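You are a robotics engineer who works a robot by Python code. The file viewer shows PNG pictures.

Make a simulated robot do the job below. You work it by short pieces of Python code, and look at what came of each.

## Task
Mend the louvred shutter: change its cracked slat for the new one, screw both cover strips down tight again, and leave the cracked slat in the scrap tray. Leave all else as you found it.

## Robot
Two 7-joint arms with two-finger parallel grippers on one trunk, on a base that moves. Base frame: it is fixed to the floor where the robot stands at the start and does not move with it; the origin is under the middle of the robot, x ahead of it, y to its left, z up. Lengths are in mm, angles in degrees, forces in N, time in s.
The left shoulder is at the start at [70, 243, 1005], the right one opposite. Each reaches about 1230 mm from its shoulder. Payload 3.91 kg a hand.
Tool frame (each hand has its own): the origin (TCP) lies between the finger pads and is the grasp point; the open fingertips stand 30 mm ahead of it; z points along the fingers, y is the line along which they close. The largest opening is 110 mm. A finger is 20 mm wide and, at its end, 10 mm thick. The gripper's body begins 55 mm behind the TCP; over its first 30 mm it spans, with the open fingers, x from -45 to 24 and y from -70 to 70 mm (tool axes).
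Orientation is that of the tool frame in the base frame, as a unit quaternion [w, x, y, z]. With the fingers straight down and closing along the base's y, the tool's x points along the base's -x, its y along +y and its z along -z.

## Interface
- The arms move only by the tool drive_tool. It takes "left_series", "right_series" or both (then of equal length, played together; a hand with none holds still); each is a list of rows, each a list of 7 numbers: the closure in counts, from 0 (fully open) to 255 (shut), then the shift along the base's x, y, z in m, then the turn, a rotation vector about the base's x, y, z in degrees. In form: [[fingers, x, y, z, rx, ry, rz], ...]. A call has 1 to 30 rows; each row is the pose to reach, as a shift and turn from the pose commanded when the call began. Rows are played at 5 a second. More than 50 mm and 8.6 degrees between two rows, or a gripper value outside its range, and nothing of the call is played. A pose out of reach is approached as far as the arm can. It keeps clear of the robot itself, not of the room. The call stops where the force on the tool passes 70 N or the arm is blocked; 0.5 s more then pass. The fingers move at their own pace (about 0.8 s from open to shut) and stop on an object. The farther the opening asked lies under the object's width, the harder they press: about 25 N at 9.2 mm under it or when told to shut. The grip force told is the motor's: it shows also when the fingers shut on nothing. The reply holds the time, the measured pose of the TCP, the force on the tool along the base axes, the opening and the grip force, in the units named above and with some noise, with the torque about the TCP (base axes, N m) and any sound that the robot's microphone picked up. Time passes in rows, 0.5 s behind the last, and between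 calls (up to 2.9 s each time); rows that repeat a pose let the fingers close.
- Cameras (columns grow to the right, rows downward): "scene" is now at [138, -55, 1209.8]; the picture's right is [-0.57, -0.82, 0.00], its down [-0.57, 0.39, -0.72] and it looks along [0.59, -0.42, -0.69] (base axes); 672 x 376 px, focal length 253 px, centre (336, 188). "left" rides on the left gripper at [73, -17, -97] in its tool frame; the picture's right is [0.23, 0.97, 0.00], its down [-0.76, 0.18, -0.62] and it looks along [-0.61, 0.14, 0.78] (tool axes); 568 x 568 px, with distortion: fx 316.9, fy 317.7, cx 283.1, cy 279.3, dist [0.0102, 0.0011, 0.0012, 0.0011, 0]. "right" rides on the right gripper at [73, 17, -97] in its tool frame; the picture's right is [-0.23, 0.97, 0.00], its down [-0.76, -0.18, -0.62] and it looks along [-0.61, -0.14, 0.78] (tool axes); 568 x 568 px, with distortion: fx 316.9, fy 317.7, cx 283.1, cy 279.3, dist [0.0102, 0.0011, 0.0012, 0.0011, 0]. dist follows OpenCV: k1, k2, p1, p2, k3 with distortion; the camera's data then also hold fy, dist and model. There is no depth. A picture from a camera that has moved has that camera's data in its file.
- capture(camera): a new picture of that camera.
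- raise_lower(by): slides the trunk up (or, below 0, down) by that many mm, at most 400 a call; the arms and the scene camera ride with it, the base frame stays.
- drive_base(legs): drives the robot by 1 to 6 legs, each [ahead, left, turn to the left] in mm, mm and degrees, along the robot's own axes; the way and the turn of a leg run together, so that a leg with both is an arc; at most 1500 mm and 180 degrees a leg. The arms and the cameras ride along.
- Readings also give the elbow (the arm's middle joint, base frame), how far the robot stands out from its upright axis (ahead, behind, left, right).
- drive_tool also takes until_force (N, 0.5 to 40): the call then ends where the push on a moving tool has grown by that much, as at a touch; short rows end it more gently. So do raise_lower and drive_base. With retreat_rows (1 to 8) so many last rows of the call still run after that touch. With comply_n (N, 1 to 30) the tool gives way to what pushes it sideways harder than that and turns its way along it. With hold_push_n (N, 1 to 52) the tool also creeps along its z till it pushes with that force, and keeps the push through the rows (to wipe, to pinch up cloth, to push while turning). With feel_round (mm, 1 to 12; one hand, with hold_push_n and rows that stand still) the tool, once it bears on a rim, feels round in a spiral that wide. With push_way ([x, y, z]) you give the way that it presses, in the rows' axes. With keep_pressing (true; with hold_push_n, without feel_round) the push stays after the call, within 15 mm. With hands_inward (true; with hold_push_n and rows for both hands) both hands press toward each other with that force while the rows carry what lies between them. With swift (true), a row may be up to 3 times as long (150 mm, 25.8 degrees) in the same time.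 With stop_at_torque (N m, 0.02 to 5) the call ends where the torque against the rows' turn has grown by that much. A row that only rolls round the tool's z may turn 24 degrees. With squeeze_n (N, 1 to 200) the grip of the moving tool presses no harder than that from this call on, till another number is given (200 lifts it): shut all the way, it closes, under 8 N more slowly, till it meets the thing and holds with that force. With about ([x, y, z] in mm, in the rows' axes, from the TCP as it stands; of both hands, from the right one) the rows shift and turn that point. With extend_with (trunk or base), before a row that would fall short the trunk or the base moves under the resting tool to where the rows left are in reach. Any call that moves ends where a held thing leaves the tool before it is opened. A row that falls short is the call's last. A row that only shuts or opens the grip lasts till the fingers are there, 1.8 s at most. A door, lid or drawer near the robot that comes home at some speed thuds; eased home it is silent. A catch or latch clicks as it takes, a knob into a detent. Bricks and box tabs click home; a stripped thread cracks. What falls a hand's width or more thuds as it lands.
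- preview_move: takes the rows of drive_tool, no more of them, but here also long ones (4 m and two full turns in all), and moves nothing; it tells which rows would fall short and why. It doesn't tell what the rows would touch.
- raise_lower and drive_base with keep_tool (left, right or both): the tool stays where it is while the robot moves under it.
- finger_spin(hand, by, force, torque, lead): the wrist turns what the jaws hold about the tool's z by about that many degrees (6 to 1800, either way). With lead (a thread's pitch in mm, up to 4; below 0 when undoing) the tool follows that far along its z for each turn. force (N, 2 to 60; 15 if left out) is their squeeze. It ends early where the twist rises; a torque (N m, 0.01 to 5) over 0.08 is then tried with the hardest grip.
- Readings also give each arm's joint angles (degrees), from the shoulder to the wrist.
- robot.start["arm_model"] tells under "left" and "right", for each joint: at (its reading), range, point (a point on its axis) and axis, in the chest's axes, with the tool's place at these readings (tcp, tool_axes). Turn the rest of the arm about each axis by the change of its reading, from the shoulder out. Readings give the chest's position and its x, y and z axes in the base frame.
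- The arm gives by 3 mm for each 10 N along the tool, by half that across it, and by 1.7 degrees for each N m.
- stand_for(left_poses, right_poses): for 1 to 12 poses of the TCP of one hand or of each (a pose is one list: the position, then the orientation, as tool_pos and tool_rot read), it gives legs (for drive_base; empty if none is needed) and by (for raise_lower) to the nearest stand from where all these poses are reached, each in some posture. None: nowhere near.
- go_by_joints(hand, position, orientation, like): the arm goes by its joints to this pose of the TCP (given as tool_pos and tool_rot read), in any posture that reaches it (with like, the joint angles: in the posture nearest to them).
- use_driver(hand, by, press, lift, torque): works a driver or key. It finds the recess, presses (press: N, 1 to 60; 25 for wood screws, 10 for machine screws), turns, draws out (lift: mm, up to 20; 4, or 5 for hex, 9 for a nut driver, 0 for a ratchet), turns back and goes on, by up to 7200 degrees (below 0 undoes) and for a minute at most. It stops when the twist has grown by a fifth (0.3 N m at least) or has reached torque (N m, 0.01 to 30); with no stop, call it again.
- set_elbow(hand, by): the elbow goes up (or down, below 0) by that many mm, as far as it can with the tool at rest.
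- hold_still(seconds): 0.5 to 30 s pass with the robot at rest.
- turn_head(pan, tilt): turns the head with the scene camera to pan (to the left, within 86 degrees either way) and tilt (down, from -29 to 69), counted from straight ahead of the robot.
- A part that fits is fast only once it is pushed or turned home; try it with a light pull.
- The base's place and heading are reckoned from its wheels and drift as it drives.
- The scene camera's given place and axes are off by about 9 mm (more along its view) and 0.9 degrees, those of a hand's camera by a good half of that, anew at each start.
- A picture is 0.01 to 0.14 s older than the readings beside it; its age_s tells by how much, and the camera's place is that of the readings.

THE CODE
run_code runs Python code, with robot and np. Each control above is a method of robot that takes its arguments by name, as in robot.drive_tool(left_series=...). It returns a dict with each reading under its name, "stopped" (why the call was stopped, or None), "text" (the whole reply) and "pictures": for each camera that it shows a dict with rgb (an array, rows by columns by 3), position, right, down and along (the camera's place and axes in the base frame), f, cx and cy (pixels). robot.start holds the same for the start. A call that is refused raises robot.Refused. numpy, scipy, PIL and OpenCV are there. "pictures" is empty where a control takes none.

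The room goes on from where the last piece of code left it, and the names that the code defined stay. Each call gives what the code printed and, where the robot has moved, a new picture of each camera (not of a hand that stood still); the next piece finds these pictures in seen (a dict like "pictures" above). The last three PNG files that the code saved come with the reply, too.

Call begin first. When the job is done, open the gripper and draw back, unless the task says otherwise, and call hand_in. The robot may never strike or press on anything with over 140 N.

Request:
begin()

```text
The code runs in /workdir/runs/start0.
t: 0.0
left_tool_pos: [864.6, 201.1, 955.2]
left_tool_rot: [0.0, 0.0, 1.0, 0.0]
left_wrist_force: [-0.2, 0.5, 0.0]
left_torque: [0.01, 0.0, 0.01]
left_finger_gap: 110.0
left_grasp_force: 0.0
left_joint angles: [79.9, 34.5, -57.8, 88.5, 79.5, -115.5, 49.2]
left_elbow: [531.9, 523.1, 940.9]
right_tool_pos: [786.6, -458.0, 938.1]
right_tool_rot: [-0.001, 0.0, 1.0, 0.0]
right_wrist_force: [0.2, 0.3, -0.2]
right_torque: [-0.02, -0.02, 0.01]
right_finger_gap: 110.1
right_grasp_force: 0.1
right_joint angles: [71.4, 56.8, -49.2, 96.6, 81.5, -115.4, 34.1]
right_elbow: [381.2, -677.0, 926.0]
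trunk travel left (down, up): [-450.0, 490.0]
robot x, y, heading: [-1.5, -0.7, -0.1]
stands out: [931.0, 270.0, 621.0, 778.0]
chest position: [10.8, -2.3, 1004.1]
chest axes: [[0.9999, 0.0, -0.0104], [0.0, 1.0, 0.0016], [0.0104, -0.0016, 0.9999]]
head pan, tilt: [-35.1, 43.0]
at 0 s; pictures: scene, right, left
```

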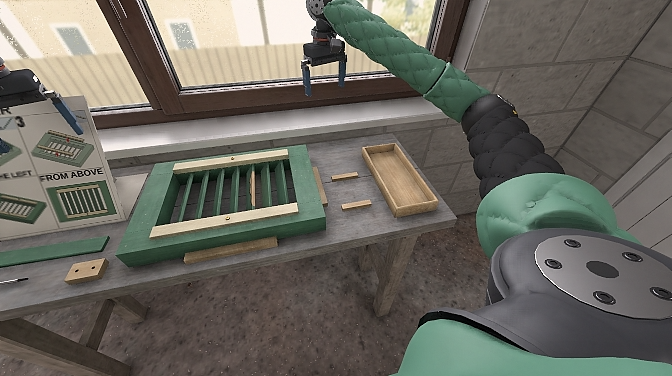

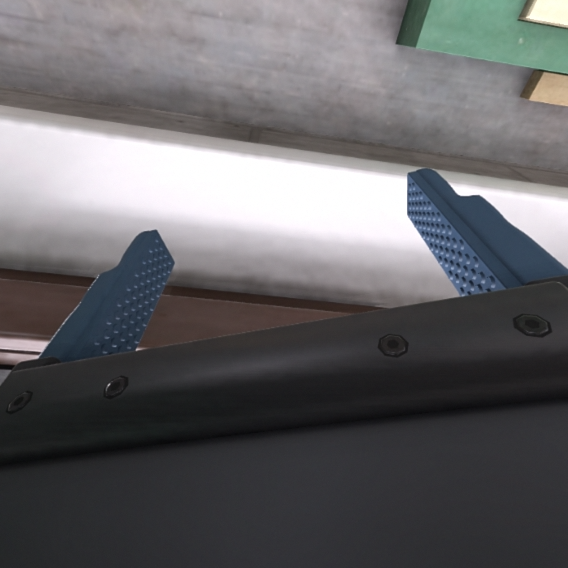

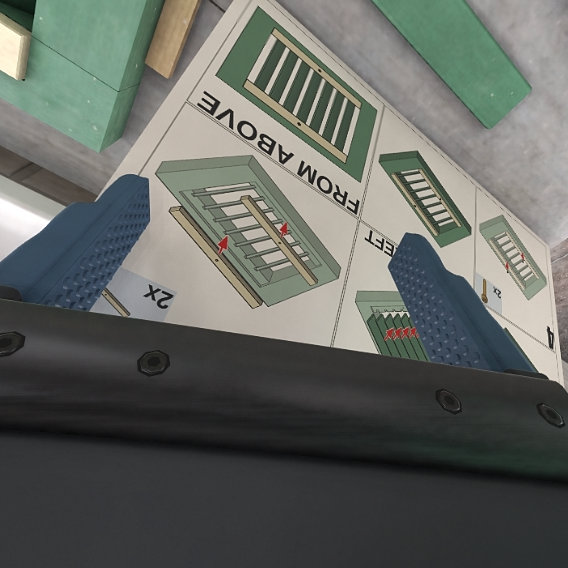

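```python
from PIL import Image
import cv2, json
print(robot.start.keys())
print(robot.start['arm_model'])
def save(p,name,scale=2):
    im=Image.fromarray(p['rgb'])
    im=im.resize((int(im.width*scale),int(im.height*scale)),Image.LANCZOS); im.save(name)
r=robot.turn_head(pan=10,tilt=35)
print(r['text'])
print(r['pictures'].keys())
r=robot.capture(camera='scene'); save(r['pictures']['scene'],'a.png')
print({k:v for k,v in r['pictures']['scene'].items() if k!='rgb'})
```

```text
dict_keys(['stopped', 'text', 't', 'left_tool_pos', 'left_tool_rot', 'left_wrist_force', 'left_torque', 'left_finger_gap', 'left_grasp_force', 'left_joint angles', 'left_elbow', 'right_tool_pos', 'right_tool_rot', 'right_wrist_force', 'right_torque', 'right_finger_gap', 'right_grasp_force', 'right_joint angles', 'right_elbow', 'trunk travel left (down, up)', 'robot x, y, heading', 'stands out', 'chest position', 'chest axes', 'head pan, tilt', 'pictures', 'arm_model'])
{'left': {'at': [79.9, 34.46, -57.82, 88.49, 79.55, -115.51, 49.17], 'range': [[-66.0, 170.0], [-23.0, 147.0], [-147.0, 147.0], [2.0, 144.0], [-164.0, 164.0], [-115.0, 115.0], [-172.0, 172.0]], 'point': [[59.6, 157.5, 1.1], [59.6, 244.2, 1.0], [191.5, 335.9, -21.3], [520.2, 524.1, -56.5], [642.7, 436.9, 8.8], [840.1, 205.4, 159.4], [841.2, 205.3, 104.4]], 'axis': [[0.0, -1.0, 0.0016], [0.1651, 0.0016, 0.9863], [-0.8133, -0.5655, 0.137], [0.1575, -0.4406, -0.8838], [-0.5815, 0.682, -0.4436], [-0.7564, -0.654, -0.014], [-0.02, 0.0017, 0.9998]], 'slides': [False, False, False, False, False, False, False], 'tcp': [843.9, 205.0, -30.6], 'tool_axes': [[-0.9998, -0.0002, -0.02], [-0.0002, 1.0, -0.0017], [0.02, -0.0017, -0.9998]]}, 'right': {'at': [71.37, 56.76, -49.18, 96.56, 81.51, -115.36, 34.12], 'range': [[-66.0, 170.0], [-23.0, 147.0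], [-147.0, 147.0], [2.0, 144.0], [-164.0, 164.0], [-115.0, 115.0], [-172.0, 172.0]], 'point': [[59.6, -154.2, 1.6], [59.6, -240.8, 1.8], [144.1, -376.6, -25.5], [371.3, -677.9, -73.5], [512.0, -625.8, -7.4], [763.0, -453.2, 142.4], [764.1, -453.4, 87.4]], 'axis': [[0.0, -1.0, 0.0016], [-0.3096, -0.0016, -0.9509], [0.5212, -0.8367, -0.1683], [-0.2855, -0.3568, 0.8895], [0.7395, 0.5083, 0.4413], [0.5608, -0.8278, 0.0138], [0.0198, -0.0033, -0.9998]], 'slides': [False, False, False, False, False, False, False], 'tcp': [766.8, -453.9, -47.5], 'tool_axes': [[-0.9998, 0.0, -0.0198], [0.0, 1.0, -0.0033], [0.0198, -0.0033, -0.9998]]}}
t: 1.5
left_tool_pos: [864.1, 201.3, 954.8]
left_tool_rot: [-0.001, 0.0, 1.0, 0.001]
left_wrist_force: [-0.8, 1.0, -0.1]
left_torque: [0.0, -0.04, -0.03]
left_finger_gap: 110.0
left_grasp_force: 0.0
left_joint angles: [79.9, 34.5, -57.8, 88.5, 79.6, -115.6, 49.2]
left_elbow: [531.9, 523.1, 940.9]
right_tool_pos: [786.6, -458.2, 937.9]
right_tool_rot: [-0.001, 0.0, 1.0, 0.0]
right_wrist_force: [-0.5, -0.3, 0.2]
right_torque: [-0.03, 0.0, -0.04]
right_finger_gap: 110.1
right_grasp_force: 0.1
right_joint angles: [71.3, 56.8, -49.2, 96.5, 81.6, -115.4, 34.1]
right_elbow: [381.2, -677.0, 926.0]
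trunk travel left (down, up): [-450.0, 490.0]
robot x, y, heading: [-1.5, -0.7, -0.1]
stands out: [930.0, 270.0, 621.0, 778.0]
chest position: [10.8, -2.2, 1004.1]
chest axes: [[0.9999, 0.0, -0.0104], [0.0, 1.0, 0.0016], [0.0104, -0.0016, 0.9999]]
head pan, tilt: [10.0, 35.0]
dict_keys([])
{'position': array([ 160. ,   15.2, 1222.9]), 'right': array([ 0.1741, -0.9847, -0.0034]), 'down': array([-0.5732, -0.0985, -0.8134]), 'along': array([ 0.8007,  0.1435, -0.5816]), 'f': 253.2, 'cx': 336.0, 'cy': 188.0, 'age_s': 0.038}
at 2 s; pictures: scene, a.png
```

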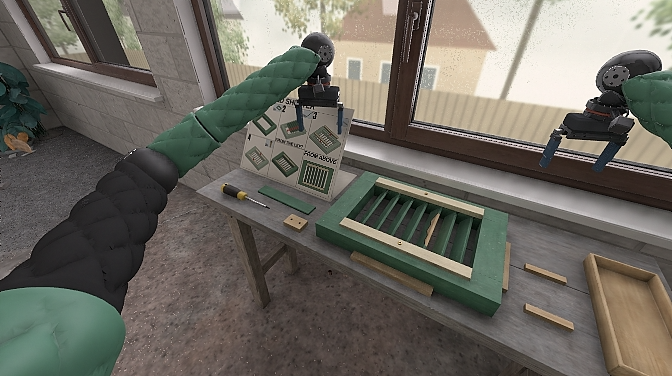

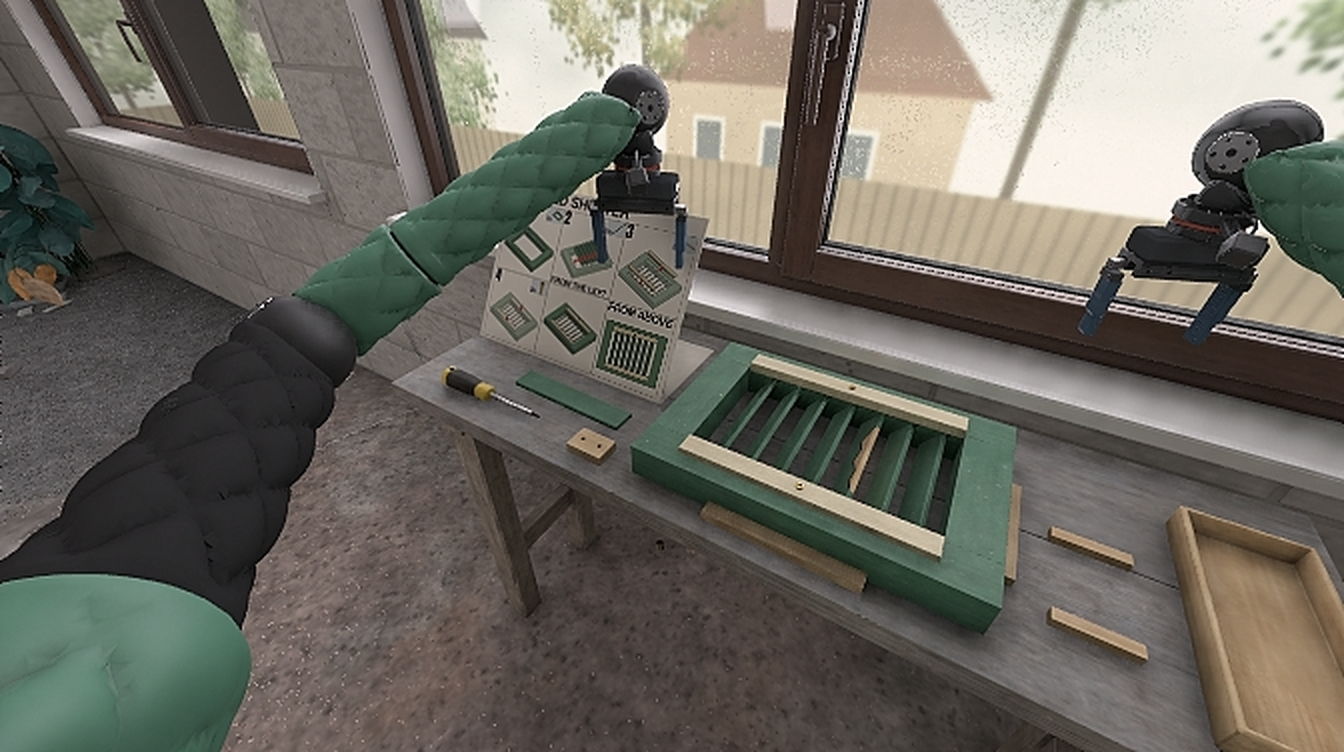

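```python
from scipy.spatial.transform import Rotation as Rot
np.set_printoptions(precision=2,suppress=True)
def q2R(q): return Rot.from_quat([q[1],q[2],q[3],q[0]])
def R2q(R):
    x=R.as_quat(); return [x[3],x[0],x[1],x[2]]
def ray(p,u,v):
    if 'dist' in p:
        K=np.array([[p['f'],0,p['cx']],[0,p.get('fy',p['f']),p['cy']],[0,0,1]])
        x,y=cv2.undistortPoints(np.array([[[u,v]]],float),K,np.array(p['dist'],float))[0,0]
    else:
        x=(u-p['cx'])/p['f']; y=(v-p['cy'])/p['f']
    d=np.array(p['right'])*x+np.array(p['down'])*y+np.array(p['along'])
    return np.array(p['position'],float),d/np.linalg.norm(d)
def onz(p,u,v,z):
    o,d=ray(p,u,v); return o+d*(z-o[2])/d[2]
def proj(p,P):
    P=np.atleast_2d(np.array(P,float))-np.array(p['position'])
    M=np.array([p['right'],p['down'],p['along']])
    c=P@np.linalg.inv(M)
    if 'dist' in p:
        K=np.array([[p['f'],0,p['cx']],[0,p.get('fy',p['f']),p['cy']],[0,0,1]])
        return cv2.projectPoints(c.reshape(-1,1,3),np.zeros(3),np.zeros(3),K,np.array(p['dist'],float))[0].reshape(-1,2)
    return np.stack([c[:,0]/c[:,2]*p['f']+p['cx'],c[:,1]/c[:,2]*p['f']+p['cy']],1)
def tri(obs):
    A=np.zeros((3,3));b=np.zeros(3);L=[]
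    for p,u,v in obs:
        o,d=ray(p,u,v); M=np.eye(3)-np.outer(d,d); A+=M;b+=M@o;L.append((o,M))
    X=np.linalg.solve(A,b)
    return X,[round(float(np.linalg.norm(M@(X-o))),2) for o,M in L]
S0=robot.start['pictures']['scene']; S1=r['pictures']['scene']
L0=robot.start['pictures']['left']; R0=robot.start['pictures']['right']
print({k:v for k,v in L0.items() if k!='rgb'})
print(tri([(S0,232,158),(S1,426,193.5)]))
print(tri([(S0,227,218),(S1,400,243)]))
print(tri([(S0,116,254),(S1,316,224)]), tri([(S0,326,218),(S1,500,304)]))
print(tri([(S0,154,164),(S1,364,171),(L0,103,150)]))
print(tri([(S0,306,145),(S1,508,214),(R0,420,46)]))
```

```text
{'position': array([ 790.2,  184.6, 1054. ]), 'right': array([-0.23,  0.97,  0.  ]), 'down': array([0.76, 0.18, 0.62]), 'along': array([ 0.61,  0.14, -0.78]), 'f': 316.9, 'cx': 283.1, 'cy': 279.3, 'fy': 317.7, 'dist': array([0.01, 0.  , 0.  , 0.  , 0.  ]), 'model': 'radial', 'age_s': 0.03}
(array([ 893.97, -164.65,  701.45]), [2.55, 2.55])
(array([639.9 , -68.86, 710.73]), [4.46, 4.46])
(array([669.99, 166.26, 715.62]), [2.53, 2.53]) (array([ 537.14, -300.76,  656.4 ]), [7.02, 7.02])
(array([912.95,  46.5 , 756.46]), [5.62, 5.94, 0.55])
(array([ 743.11, -354.79,  764.94]), [11.06, 6.42, 4.69])
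at 2 s; pictures: none, as the robot has not moved
```

```python
ST={'last':r}
FING={'left':0,'right':0}
def upd(r):
    ST['last']=r; return r
def state():
    return upd(robot.hold_still(seconds=0.5))
def pose(h,r=None):
    r=r or ST['last']
    return np.array(r[h+'_tool_pos'],float), q2R(r[h+'_tool_rot'])
def brief(r,h):
    p,R=pose(h,r)
    print(h,'t',r['t'],'pos',p,'z',R.as_matrix()[:,2].round(3).tolist(),'y',R.as_matrix()[:,1].round(3).tolist(),'F',r[h+'_wrist_force'],'T',r[h+'_torque'],'gap',r[h+'_finger_gap'],'grip',r[h+'_grasp_force'],'stopped',r['stopped'])
    ex=[l for l in r['text'].split('\n') if not any(l.startswith(k) for k in ['t:','left_','right_','trunk travel','robot x','stands out','chest ','head pan'])]
    if ex: print('  ',ex)
def down(yaw=0):
    return Rot.from_euler('z',yaw,degrees=True)*q2R([0,0,1,0])
def mkrows(dp,rv,f,step=40,astep=7.5,n=None):
    dp=np.array(dp,float); rv=np.array(rv,float)
    n=n or max(1,int(np.ceil(max(np.linalg.norm(dp)/step,np.linalg.norm(rv)/astep))))
    return [[f,*(dp*(i+1)/n/1000).tolist(),*(rv*(i+1)/n).tolist()] for i in range(n)]
def rel(h,dp=(0,0,0),rv=(0,0,0),f=None,step=40,astep=7.5,hold=0,quiet=False,**kw):
    if f is not None: FING[h]=f
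    dp=np.array(dp,float); rv=np.array(rv,float)
    n=max(1,int(np.ceil(max(np.linalg.norm(dp)/step,np.linalg.norm(rv)/astep))))
    k=int(np.ceil((n+hold)/30)) if n+hold>30 else 1
    if k>1: k=int(np.ceil(n/(30-hold)))
    for j in range(k):
        rows=mkrows(dp/k,rv/k,FING[h],step,astep)
        if j==k-1: rows+= [rows[-1]]*hold
        r=upd(robot.drive_tool(**{h+'_series':rows},**kw))
        if r['stopped']: break
    if not quiet or r['stopped']: brief(r,h)
    return r
def goto(h,pos=None,R=None,**kw):
    p,R0=pose(h)
    dp=np.zeros(3) if pos is None else np.array(pos,float)-p
    rv=np.zeros(3) if R is None else (R*R0.inv()).as_rotvec(degrees=True)
    return rel(h,dp,rv,**kw)
def prev(h,pos=None,R=None):
    p,R0=pose(h)
    dp=np.zeros(3) if pos is None else np.array(pos,float)-p
    rv=np.zeros(3) if R is None else (R*R0.inv()).as_rotvec(degrees=True)
    rows=mkrows(dp,rv,FING[h],n=10)
    r=robot.preview_move(**{h+'_series':rows}); print(r['text'][:900]); return r
def cap(c):
    r=robot.capture(camera=c); return r['pictures'][c]
state()
rel('left',(0,0,60))
goto('left',(640,300,960),down(-20))
goto('right',(700,-200,960),down(-20))
```

```text
left t 3.7 pos [ 861.2  203.6 1016.2] z [-0.002, 0.0, -1.0] y [0.0, 1.0, 0.0] F [0.8, 0.0, -0.1] T [0.03, 0.0, -0.04] gap 110.0 grip 0.0 stopped None
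   ["left joints allow a turn about the tool's z of: [220.0, -120.0]"]
left t 6.1 pos [640.  301.2 960.7] z [0.001, 0.004, -1.0] y [0.343, 0.939, 0.004] F [1.2, 0.4, -0.6] T [0.01, 0.03, 0.03] gap 110.0 grip 0.0 stopped None
   ["left joints allow a turn about the tool's z of: [210.0, -130.0]"]
right t 8.5 pos [ 696.9 -199.7  961.7] z [-0.0, -0.002, -1.0] y [0.339, 0.941, -0.002] F [1.3, -0.1, -0.3] T [-0.03, 0.0, 0.0] gap 110.1 grip 0.0 stopped None
   ["right joints allow a turn about the tool's z of: [90.0, -250.0]"]
at 9 s; pictures: scene, right, left
```

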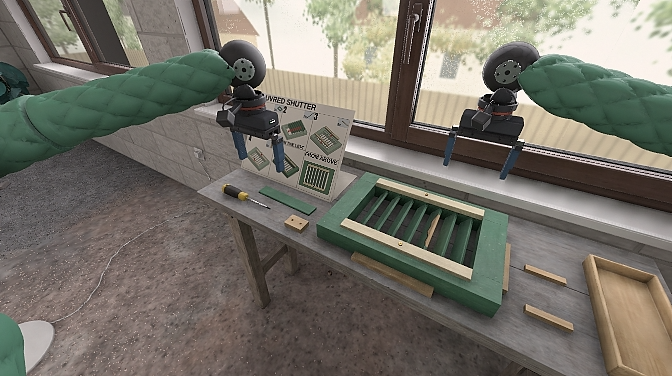

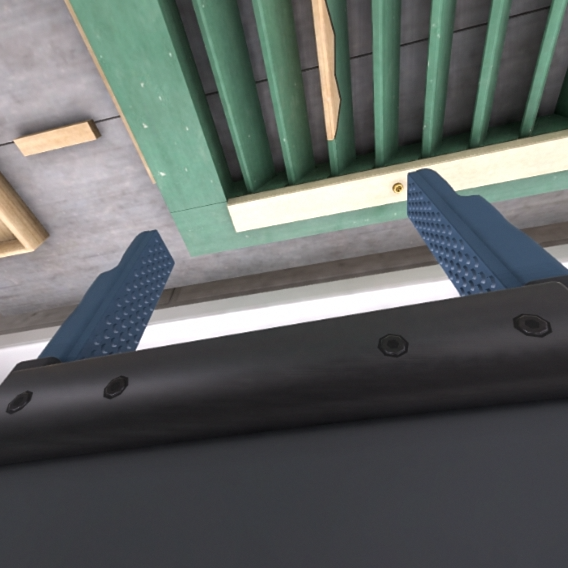

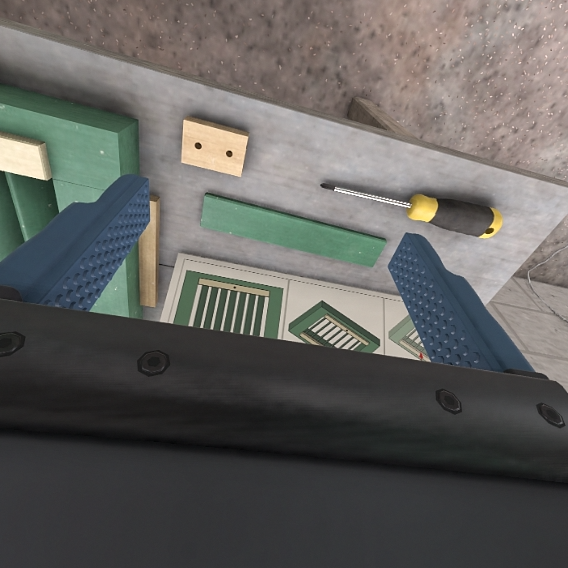

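```python
L1=seen['left']; R1=seen['right']; S2=seen['scene']
Rt=Rot.from_euler('z',-25,degrees=True)*Rot.from_euler('y',-60,degrees=True)*q2R([0,0,1,0])
print(Rt.as_matrix())
goto('left',(690,370,940),Rt)
L2=cap('left')
Image.fromarray(L2['rgb'][::-1,::-1]).resize((1136,1136),Image.LANCZOS).save('a.png')
goto('right',(560,-130,960),down(-20))
R2=cap('right')
Image.fromarray(R2['rgb']).resize((1136,1136),Image.LANCZOS).save('b.png')
```

```text
[[-0.45  0.42  0.78]
 [ 0.21  0.91 -0.37]
 [-0.87  0.   -0.5 ]]
left t 11.5 pos [691.7 369.4 941.3] z [0.782, -0.37, -0.502] y [0.427, 0.904, -0.002] F [0.6, 0.8, 0.6] T [0.01, 0.03, 0.02] gap 110.0 grip 0.1 stopped None
   ["left joints allow a turn about the tool's z of: [210.0, -140.0]"]
right t 12.8 pos [ 560.4 -128.6  960.9] z [0.005, -0.005, -1.0] y [0.339, 0.941, -0.003] F [-0.6, 1.2, 0.1] T [-0.01, -0.02, -0.02] gap 110.1 grip 0.0 stopped None
   ["right joints allow a turn about the tool's z of: [70.0, -270.0]"]
at 13 s; pictures: scene, right, left, a.png, b.png
```

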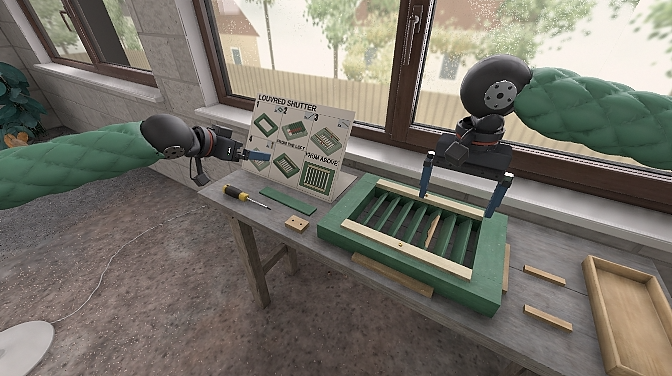

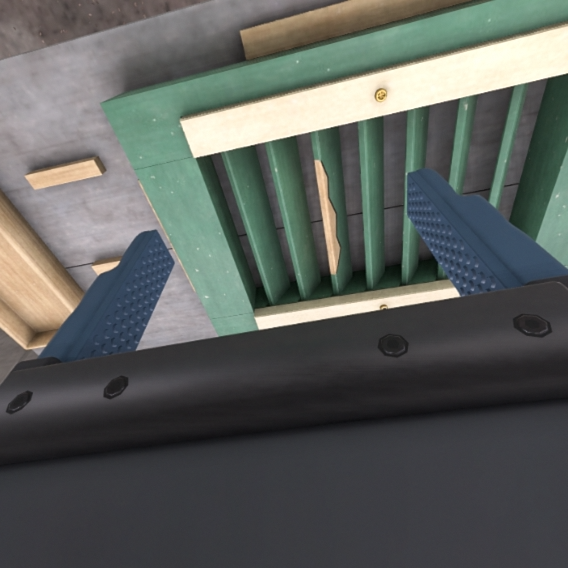

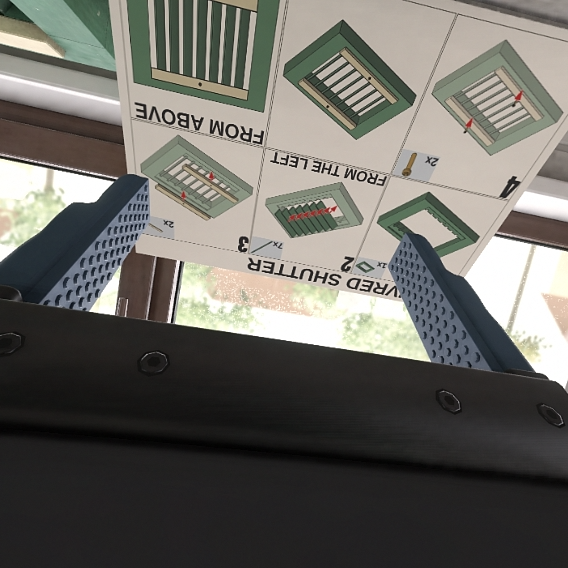

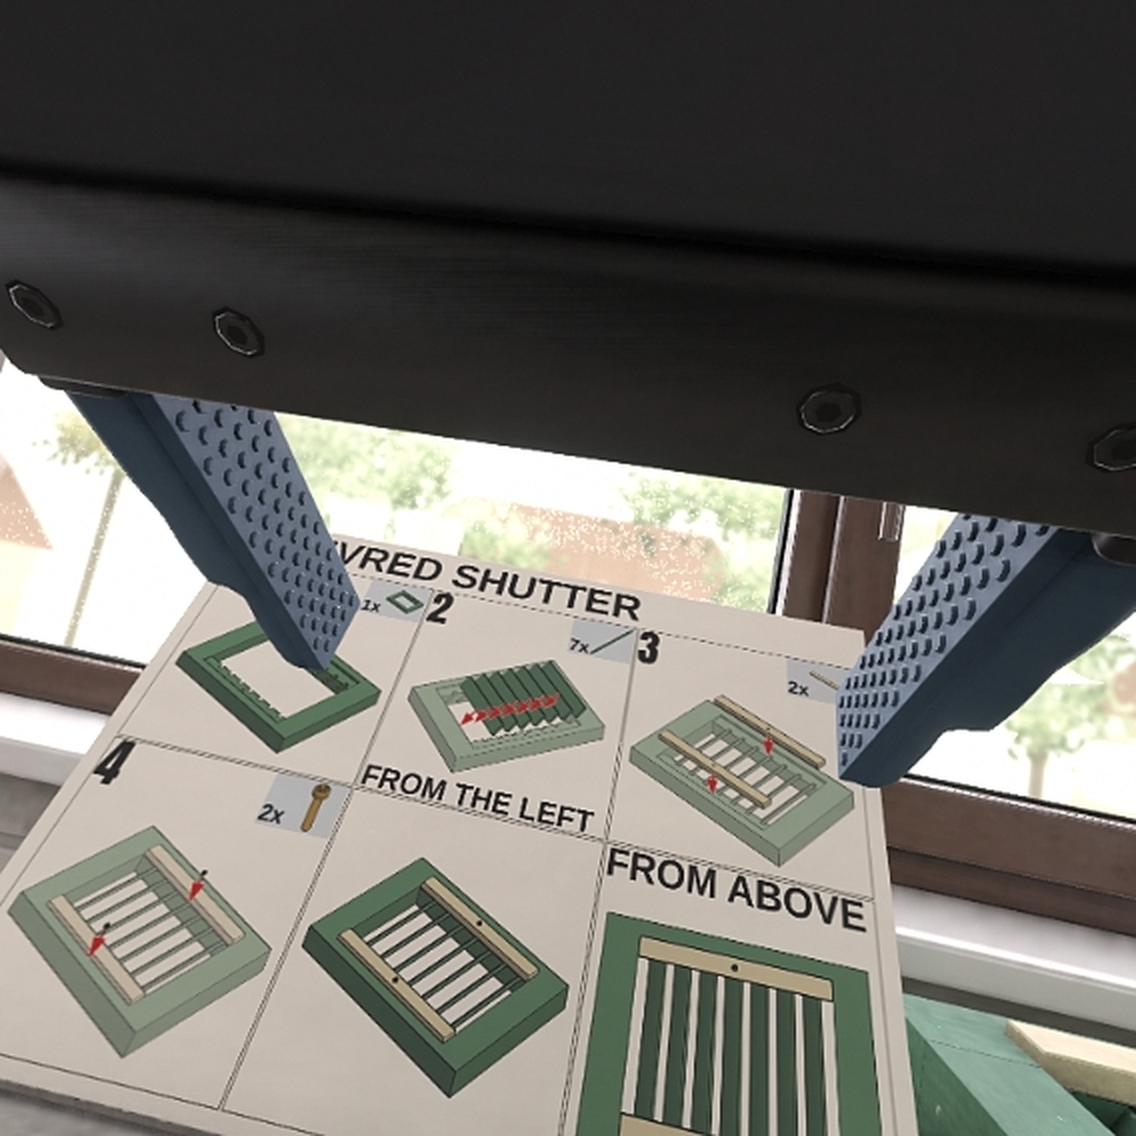

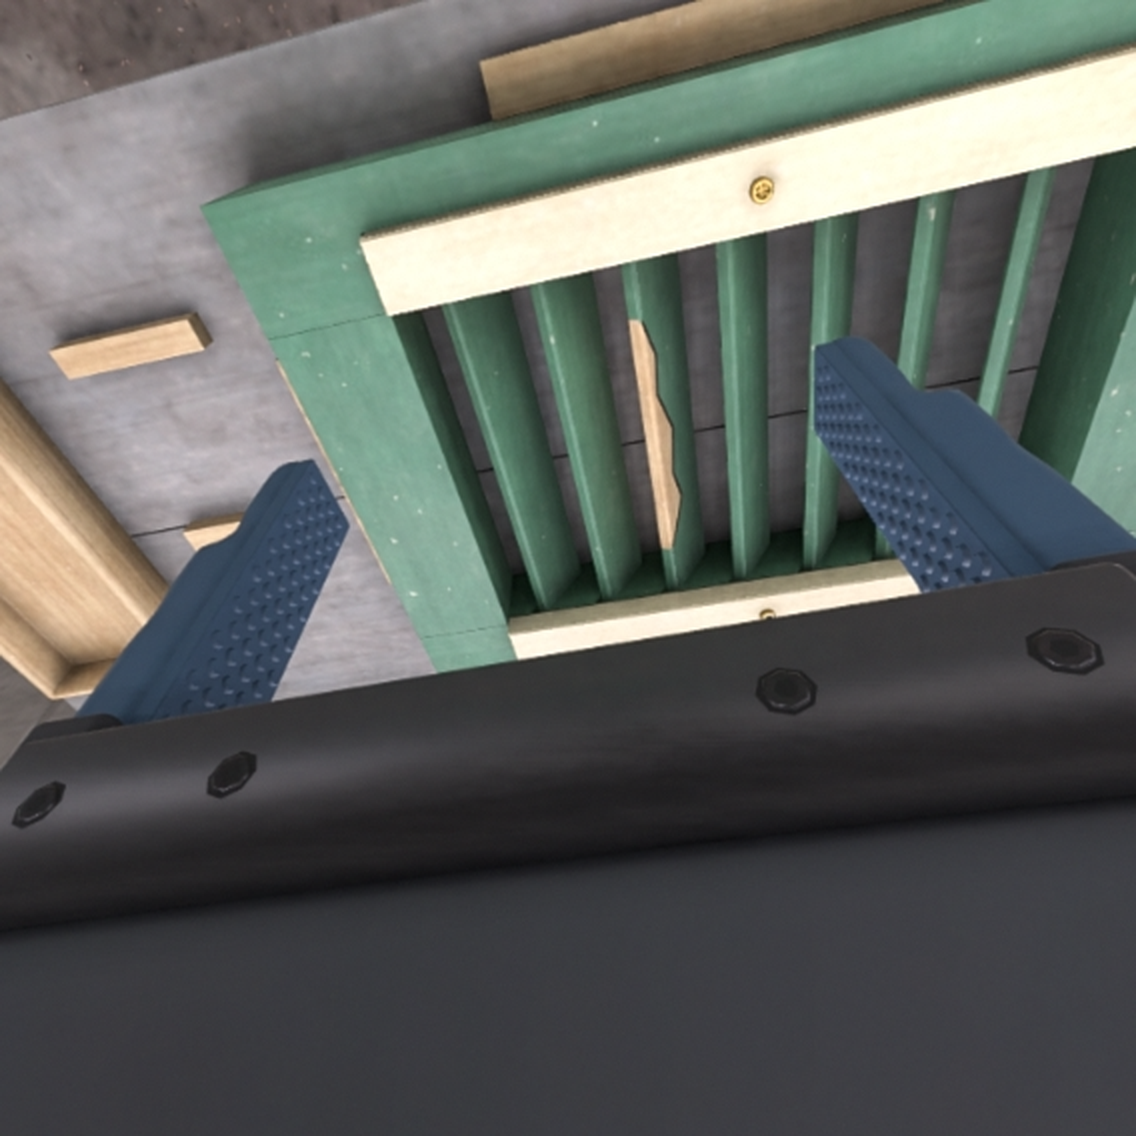

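```python
goto('left',(690,370,940),down(-20))
L3=cap('left')
goto('right',(660,-120,900),down(-20))
R3=cap('right')
goto('right',(780,-160,900),down(-20))
R4=cap('right')
save(R3,'a.png'); save(R4,'b.png'); save(L3,'c.png')
```

```text
left t 15.4 pos [689.1 367.7 940.1] z [0.003, 0.004, -1.0] y [0.341, 0.94, 0.004] F [0.0, 0.6, 1.0] T [0.04, 0.02, 0.02] gap 110.0 grip 0.0 stopped None
   ["left joints allow a turn about the tool's z of: [200.0, -140.0]"]
right t 16.9 pos [ 660.8 -119.9  898.8] z [0.006, 0.001, -1.0] y [0.347, 0.938, 0.003] F [0.2, -1.0, -0.6] T [-0.02, 0.02, 0.03] gap 110.1 grip 0.0 stopped None
   ["right joints allow a turn about the tool's z of: [80.0, -260.0]"]
right t 18.3 pos [ 780.4 -161.3  902.8] z [-0.003, 0.007, -1.0] y [0.339, 0.941, 0.005] F [-0.5, -0.8, 0.0] T [0.02, -0.01, 0.02] gap 110.1 grip 0.1 stopped None
   ["right joints allow a turn about the tool's z of: [90.0, -250.0]"]
at 18 s; pictures: scene, right, left, a.png, b.png, c.png
```

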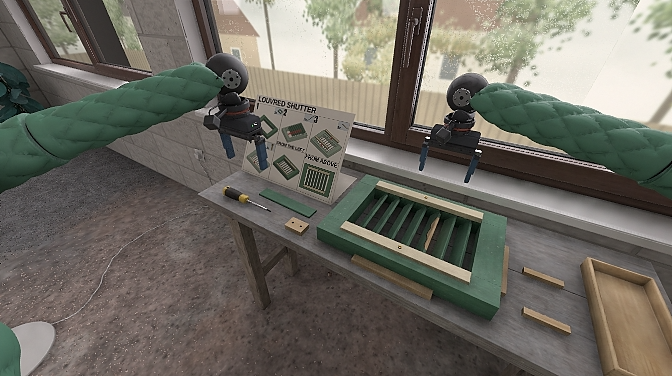

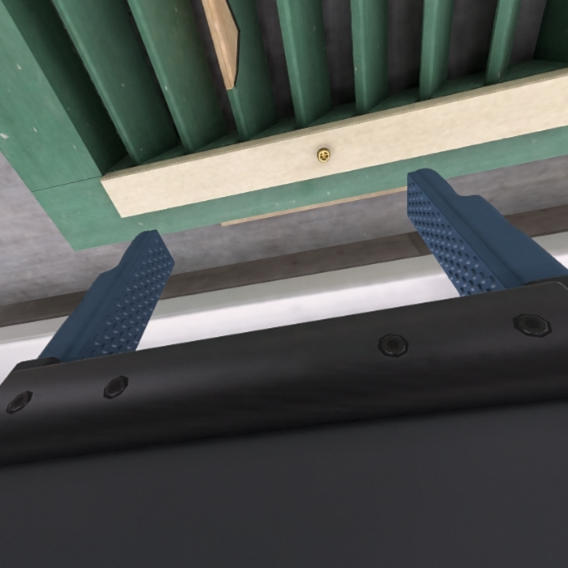

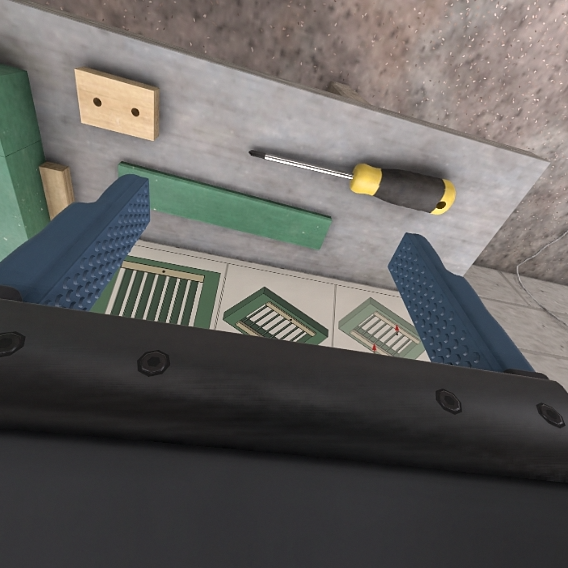

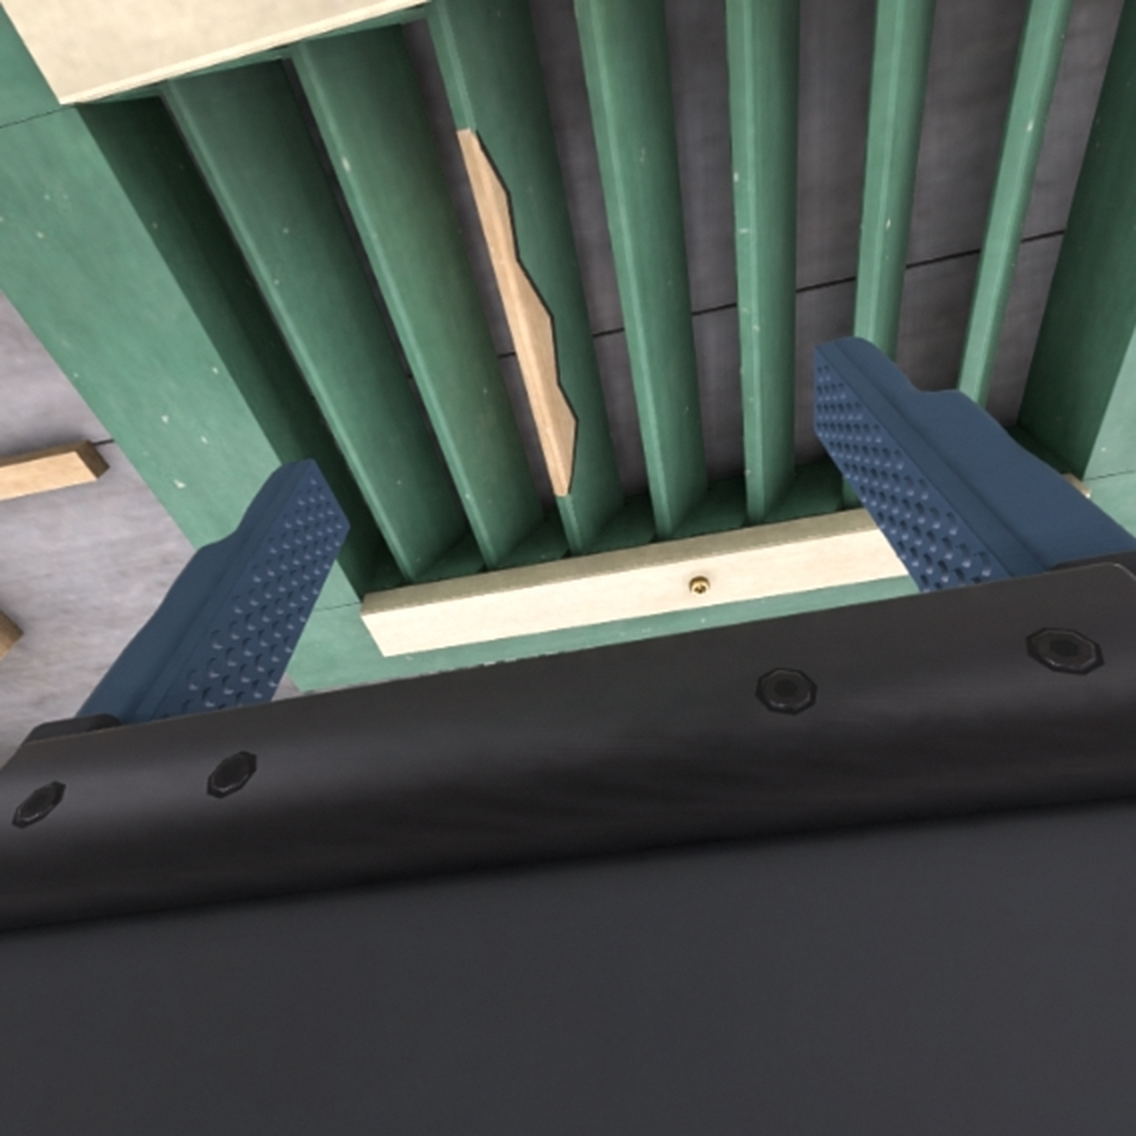

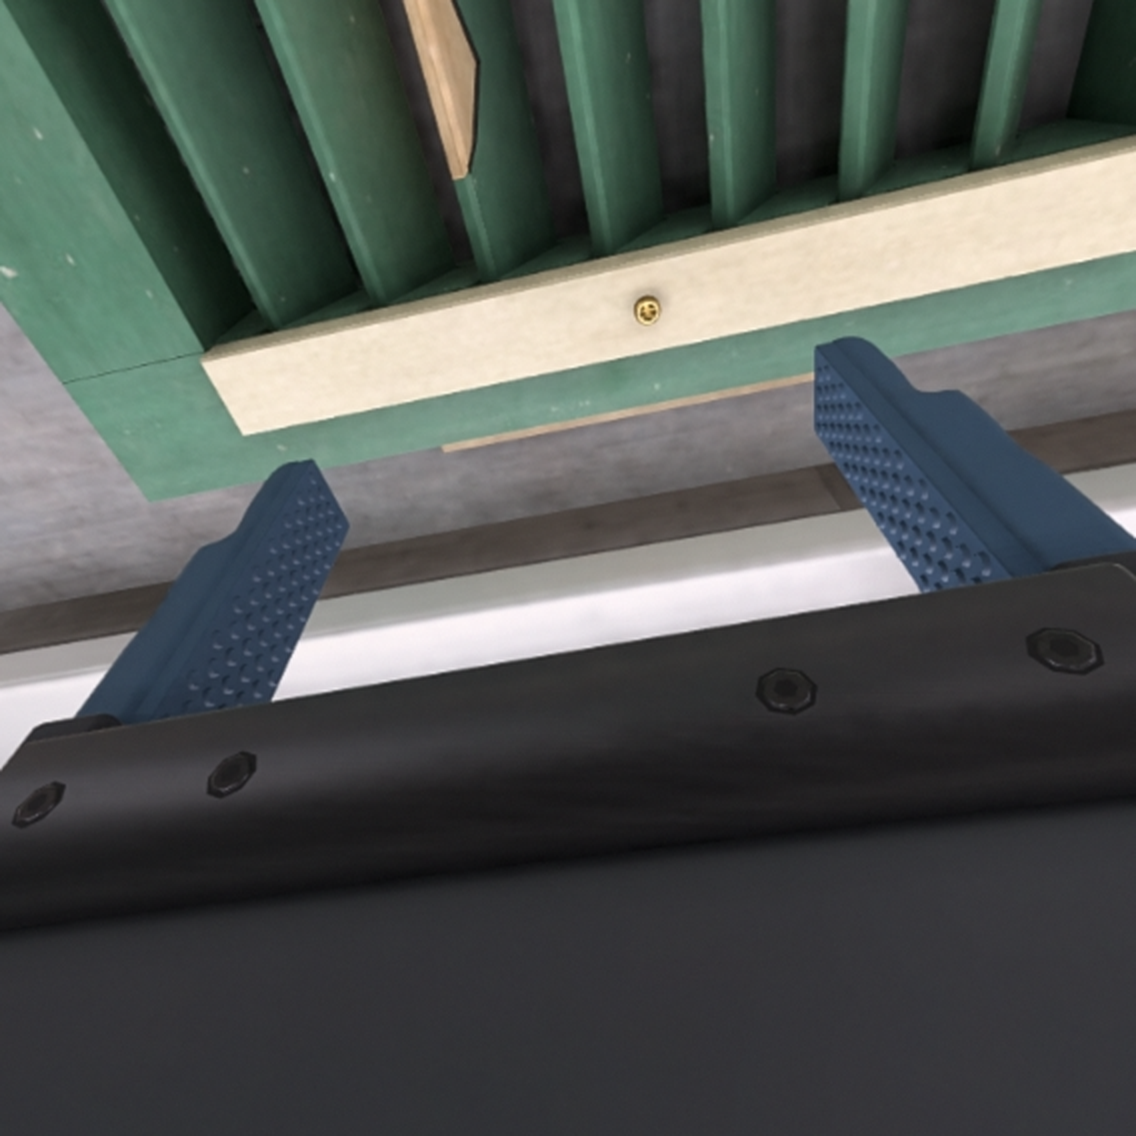

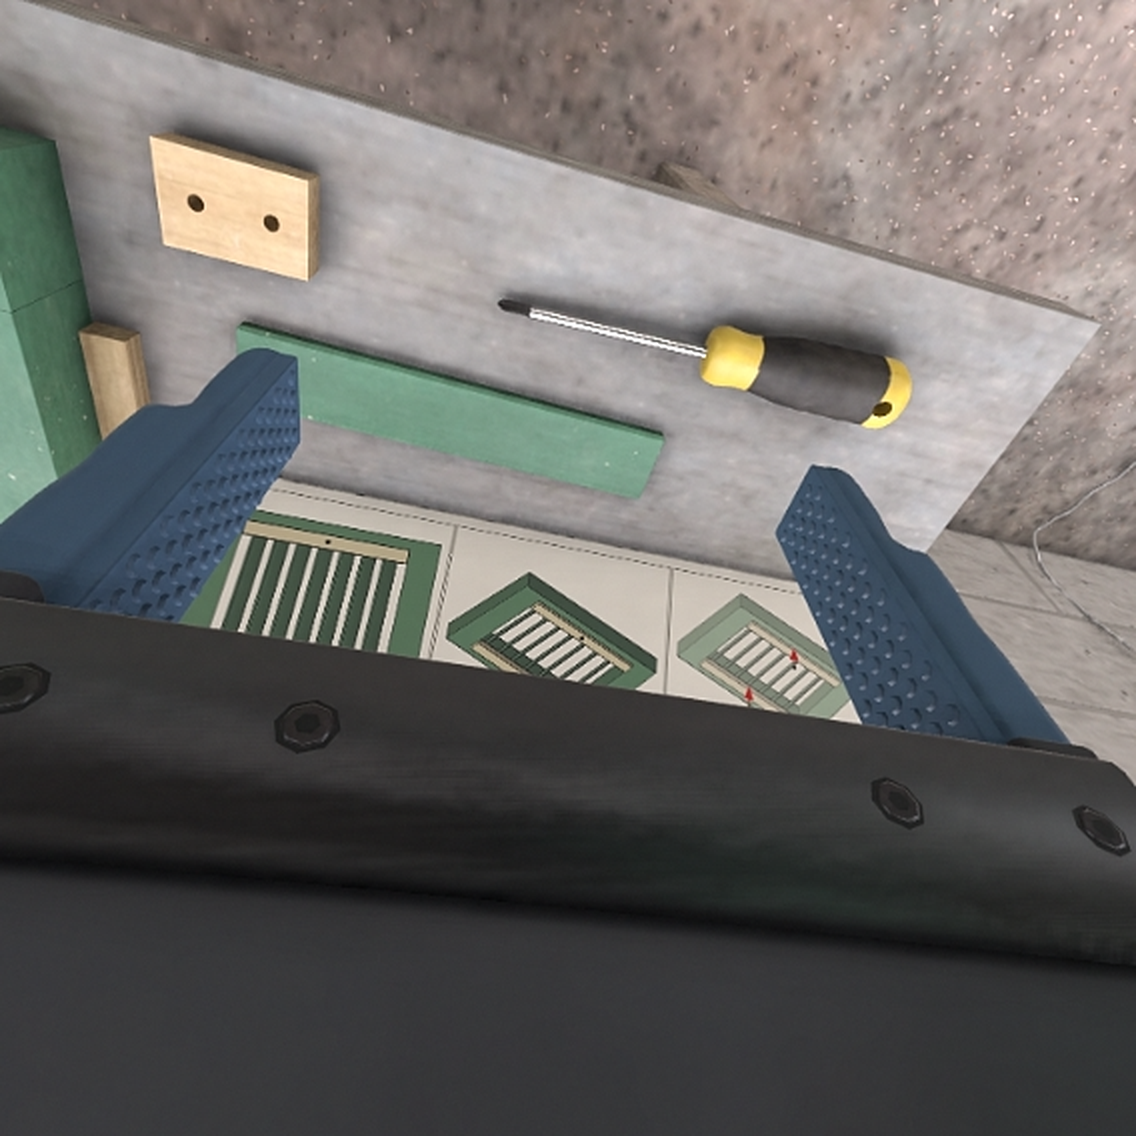

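```python
np.set_printoptions(precision=3,suppress=True)
print({k:v for k,v in R3.items() if k!='rgb'})
h=lambda u,v:(u/2-0.25,v/2-0.25)
print('far screw',tri([(R1,398,188),(R3,*h(699,585)),(R4,*h(648,310))]))
print('far strip right near',tri([(R1,227,203),(R3,*h(361,614)),(R4,*h(202,362)),(R2,*h(509,632))]))
print('far strip right far',tri([(R1,236,232),(R3,*h(386,657)),(R4,*h(245,435))]))
print('frame far right',tri([(R1,193,256),(R3,*h(302,692)),(R4,*h(150,501))]))
print('near strip right far',tri([(R2,*h(387,316)),(R3,*h(61,104))]))
print('crack far',tri([(R1,332,140),(R2,*h(668,548)),(R3,*h(561,495)),(R4,*h(459,179))]))
print('crack near',tri([(R2,*h(636,320)),(R3,*h(466,130))]))
print('hole1',tri([(L1,198,146),(L3,*h(196,203))]))
print('hole2',tri([(L1,229,154),(L3,*h(271,223))]))
print('tip',tri([(L1,321,185),(L3,*h(498,303))]))
print('handle hole',tri([(L1,490,230),(L3,*h(882,409))]))
print('slat c',tri([(L1,386,240),(L3,*h(664,436))]),tri([(L1,374,266),(L3,*h(639,498))]),tri([(L1,204,196),(L3,*h(238,328))]))
print('table corner', onz(L3,*h(1101,324),700))
```

```text
{'position': array([598.9, -79.2, 996. ]), 'right': array([0.551, 0.834, 0.   ]), 'down': array([ 0.651, -0.43 ,  0.625]), 'along': array([ 0.522, -0.344, -0.78 ]), 'f': 316.9, 'cx': 283.1, 'cy': 279.3, 'fy': 317.7, 'dist': array([0.01 , 0.001, 0.001, 0.001, 0.   ]), 'model': 'radial', 'age_s': 0.054}
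far screw (array([ 791.888, -133.632,  776.424]), [0.13, 0.29, 0.19])
far strip right near (array([ 719.333, -277.737,  773.699]), [1.61, 1.47, 1.39, 1.36])
far strip right far (array([ 748.015, -288.744,  775.136]), [0.95, 0.9, 0.08])
frame far right (array([ 746.994, -350.015,  770.986]), [0.39, 0.1, 0.48])
near strip right far (array([ 530.561, -204.846,  774.673]), [0.63, 0.63])
crack far (array([ 726.711, -166.164,  756.642]), [0.57, 1.15, 0.56, 1.03])
crack near (array([ 597.853, -115.925,  756.172]), [0.65, 0.65])
hole1 (array([646.678, 219.293, 738.687]), [0.05, 0.05])
hole2 (array([657.348, 247.381, 739.365]), [0.11, 0.11])
tip (array([702.915, 335.683, 731.685]), [0.01, 0.01])
handle hole (array([766.652, 513.078, 754.977]), [0.35, 0.35])
slat c (array([785.516, 412.12 , 724.184]), [0.06, 0.06]) (array([814.891, 396.158, 736.911]), [0.84, 0.84]) (array([700.84 , 207.954, 728.25 ]), [0.33, 0.33])
table corner [760.992 642.992 700.   ]
at 18 s; pictures: none, as the robot has not moved
```

```python
a=np.degrees(np.arctan2(-277.7+204.8,719.3-530.6)); print(a)
S=seen['scene']
for n,(u,v) in dict(tl=(198,193),fr1=(330,265),fr2=(540,375),tray=(630,330),rest1=(543,276),rest2=(546,319)).items(): print(n,onz(S,u,v,720))
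print(onz(R2,0,62,720),onz(R2,212,0,720))
print(ST['last']['text'])
```

```text
-21.122917788525587
tl [759.508 603.614 720.   ]
fr1 [546.788 102.616 720.   ]
fr2 [ 385.179 -298.036  720.   ]
tray [ 498.059 -507.279  720.   ]
rest1 [ 603.41  -398.103  720.   ]
rest2 [ 493.126 -355.449  720.   ]
[ 384.262 -311.443  720.   ] [ 454.106 -128.391  720.   ]
t: 18.3
left_tool_pos: [689.0, 367.9, 940.4]
left_tool_rot: [0.001, 0.173, 0.985, 0.002]
left_wrist_force: [0.3, -0.1, 0.3]
left_torque: [0.02, 0.01, -0.02]
left_finger_gap: 110.0
left_grasp_force: 0.1
left_joint angles: [89.3, 64.4, -75.5, 113.7, 94.7, -102.6, 29.8]
left_elbow: [336.3, 713.3, 1023.3]
right_tool_pos: [780.4, -161.3, 902.8]
right_tool_rot: [-0.002, 0.172, 0.985, 0.003]
right_wrist_force: [-0.5, -0.8, 0.0]
right_torque: [0.02, -0.01, 0.02]
right_finger_gap: 110.1
right_grasp_force: 0.1
right_joint angles: [89.3, 41.8, -80.2, 102.4, 91.4, -98.6, 80.5]
right_elbow: [499.1, -577.5, 1018.5]
right joints allow a turn about the tool's z of: [90.0, -250.0]
trunk travel left (down, up): [-466.0, 474.0]
robot x, y, heading: [-1.5, -0.7, -0.1]
stands out: [840.0, 270.0, 805.0, 661.0]
chest position: [8.4, 0.7, 1018.2]
chest axes: [[1.0, -0.0001, -0.0093], [0.0001, 1.0, -0.0014], [0.0093, 0.0014, 1.0]]
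head pan, tilt: [10.0, 35.0]
at 18 s; pictures: none, as the robot has not moved
```

```python
goto('left',(560,300,1000),down(0))
goto('right',(560,-300,1000),down(0))
r=upd(robot.drive_base(legs=[[0,0,-21.1],[-50,150,0]])); print(r['text'])
r=upd(robot.turn_head(pan=0,tilt=42))
```

```text
left t 19.7 pos [561.4 303.1 999.8] z [0.002, -0.002, -1.0] y [-0.004, 1.0, -0.002] F [-0.2, -0.7, -0.2] T [-0.01, 0.01, 0.04] gap 110.0 grip 0.0 stopped None
   ["left joints allow a turn about the tool's z of: [240.0, -110.0]"]
right t 22.3 pos [ 558.9 -301.2 1001.4] z [0.0, 0.0, -1.0] y [0.002, 1.0, 0.0] F [0.5, 0.2, 0.8] T [0.0, 0.03, 0.02] gap 110.1 grip 0.0 stopped None
   ["right joints allow a turn about the tool's z of: [110.0, -240.0]"]
t: 25.4
left_tool_pos: [637.3, 240.1, 1000.1]
left_tool_rot: [0.0, 0.18, 0.984, -0.002]
left_wrist_force: [0.0, 0.5, 0.0]
left_torque: [-0.02, 0.03, 0.06]
left_finger_gap: 110.0
left_grasp_force: 0.0
left_joint angles: [96.2, 66.0, -73.0, 128.7, 106.2, -105.5, 65.5]
left_elbow: [563.8, 717.5, 1047.3]
right_tool_pos: [421.8, -324.1, 1000.4]
right_tool_rot: [-0.002, 0.181, 0.983, -0.002]
right_wrist_force: [0.2, -0.3, -0.5]
right_torque: [0.01, 0.0, 0.01]
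right_finger_gap: 110.1
right_grasp_force: 0.1
right_joint angles: [96.1, 65.8, -72.9, 128.7, 106.2, -105.8, 65.6]
right_elbow: [48.1, -629.9, 1053.5]
trunk travel left (down, up): [-456.0, 484.0]
robot x, y, heading: [2.2, 155.0, -20.7]
stands out: [619.0, 270.0, 808.0, 808.0]
chest position: [13.7, 154.4, 1010.3]
chest axes: [[0.9345, -0.3558, -0.0074], [0.3558, 0.9346, 0.0], [0.0069, -0.0026, 1.0]]
head pan, tilt: [10.0, 35.0]
at 27 s; pictures: scene, right, left
```

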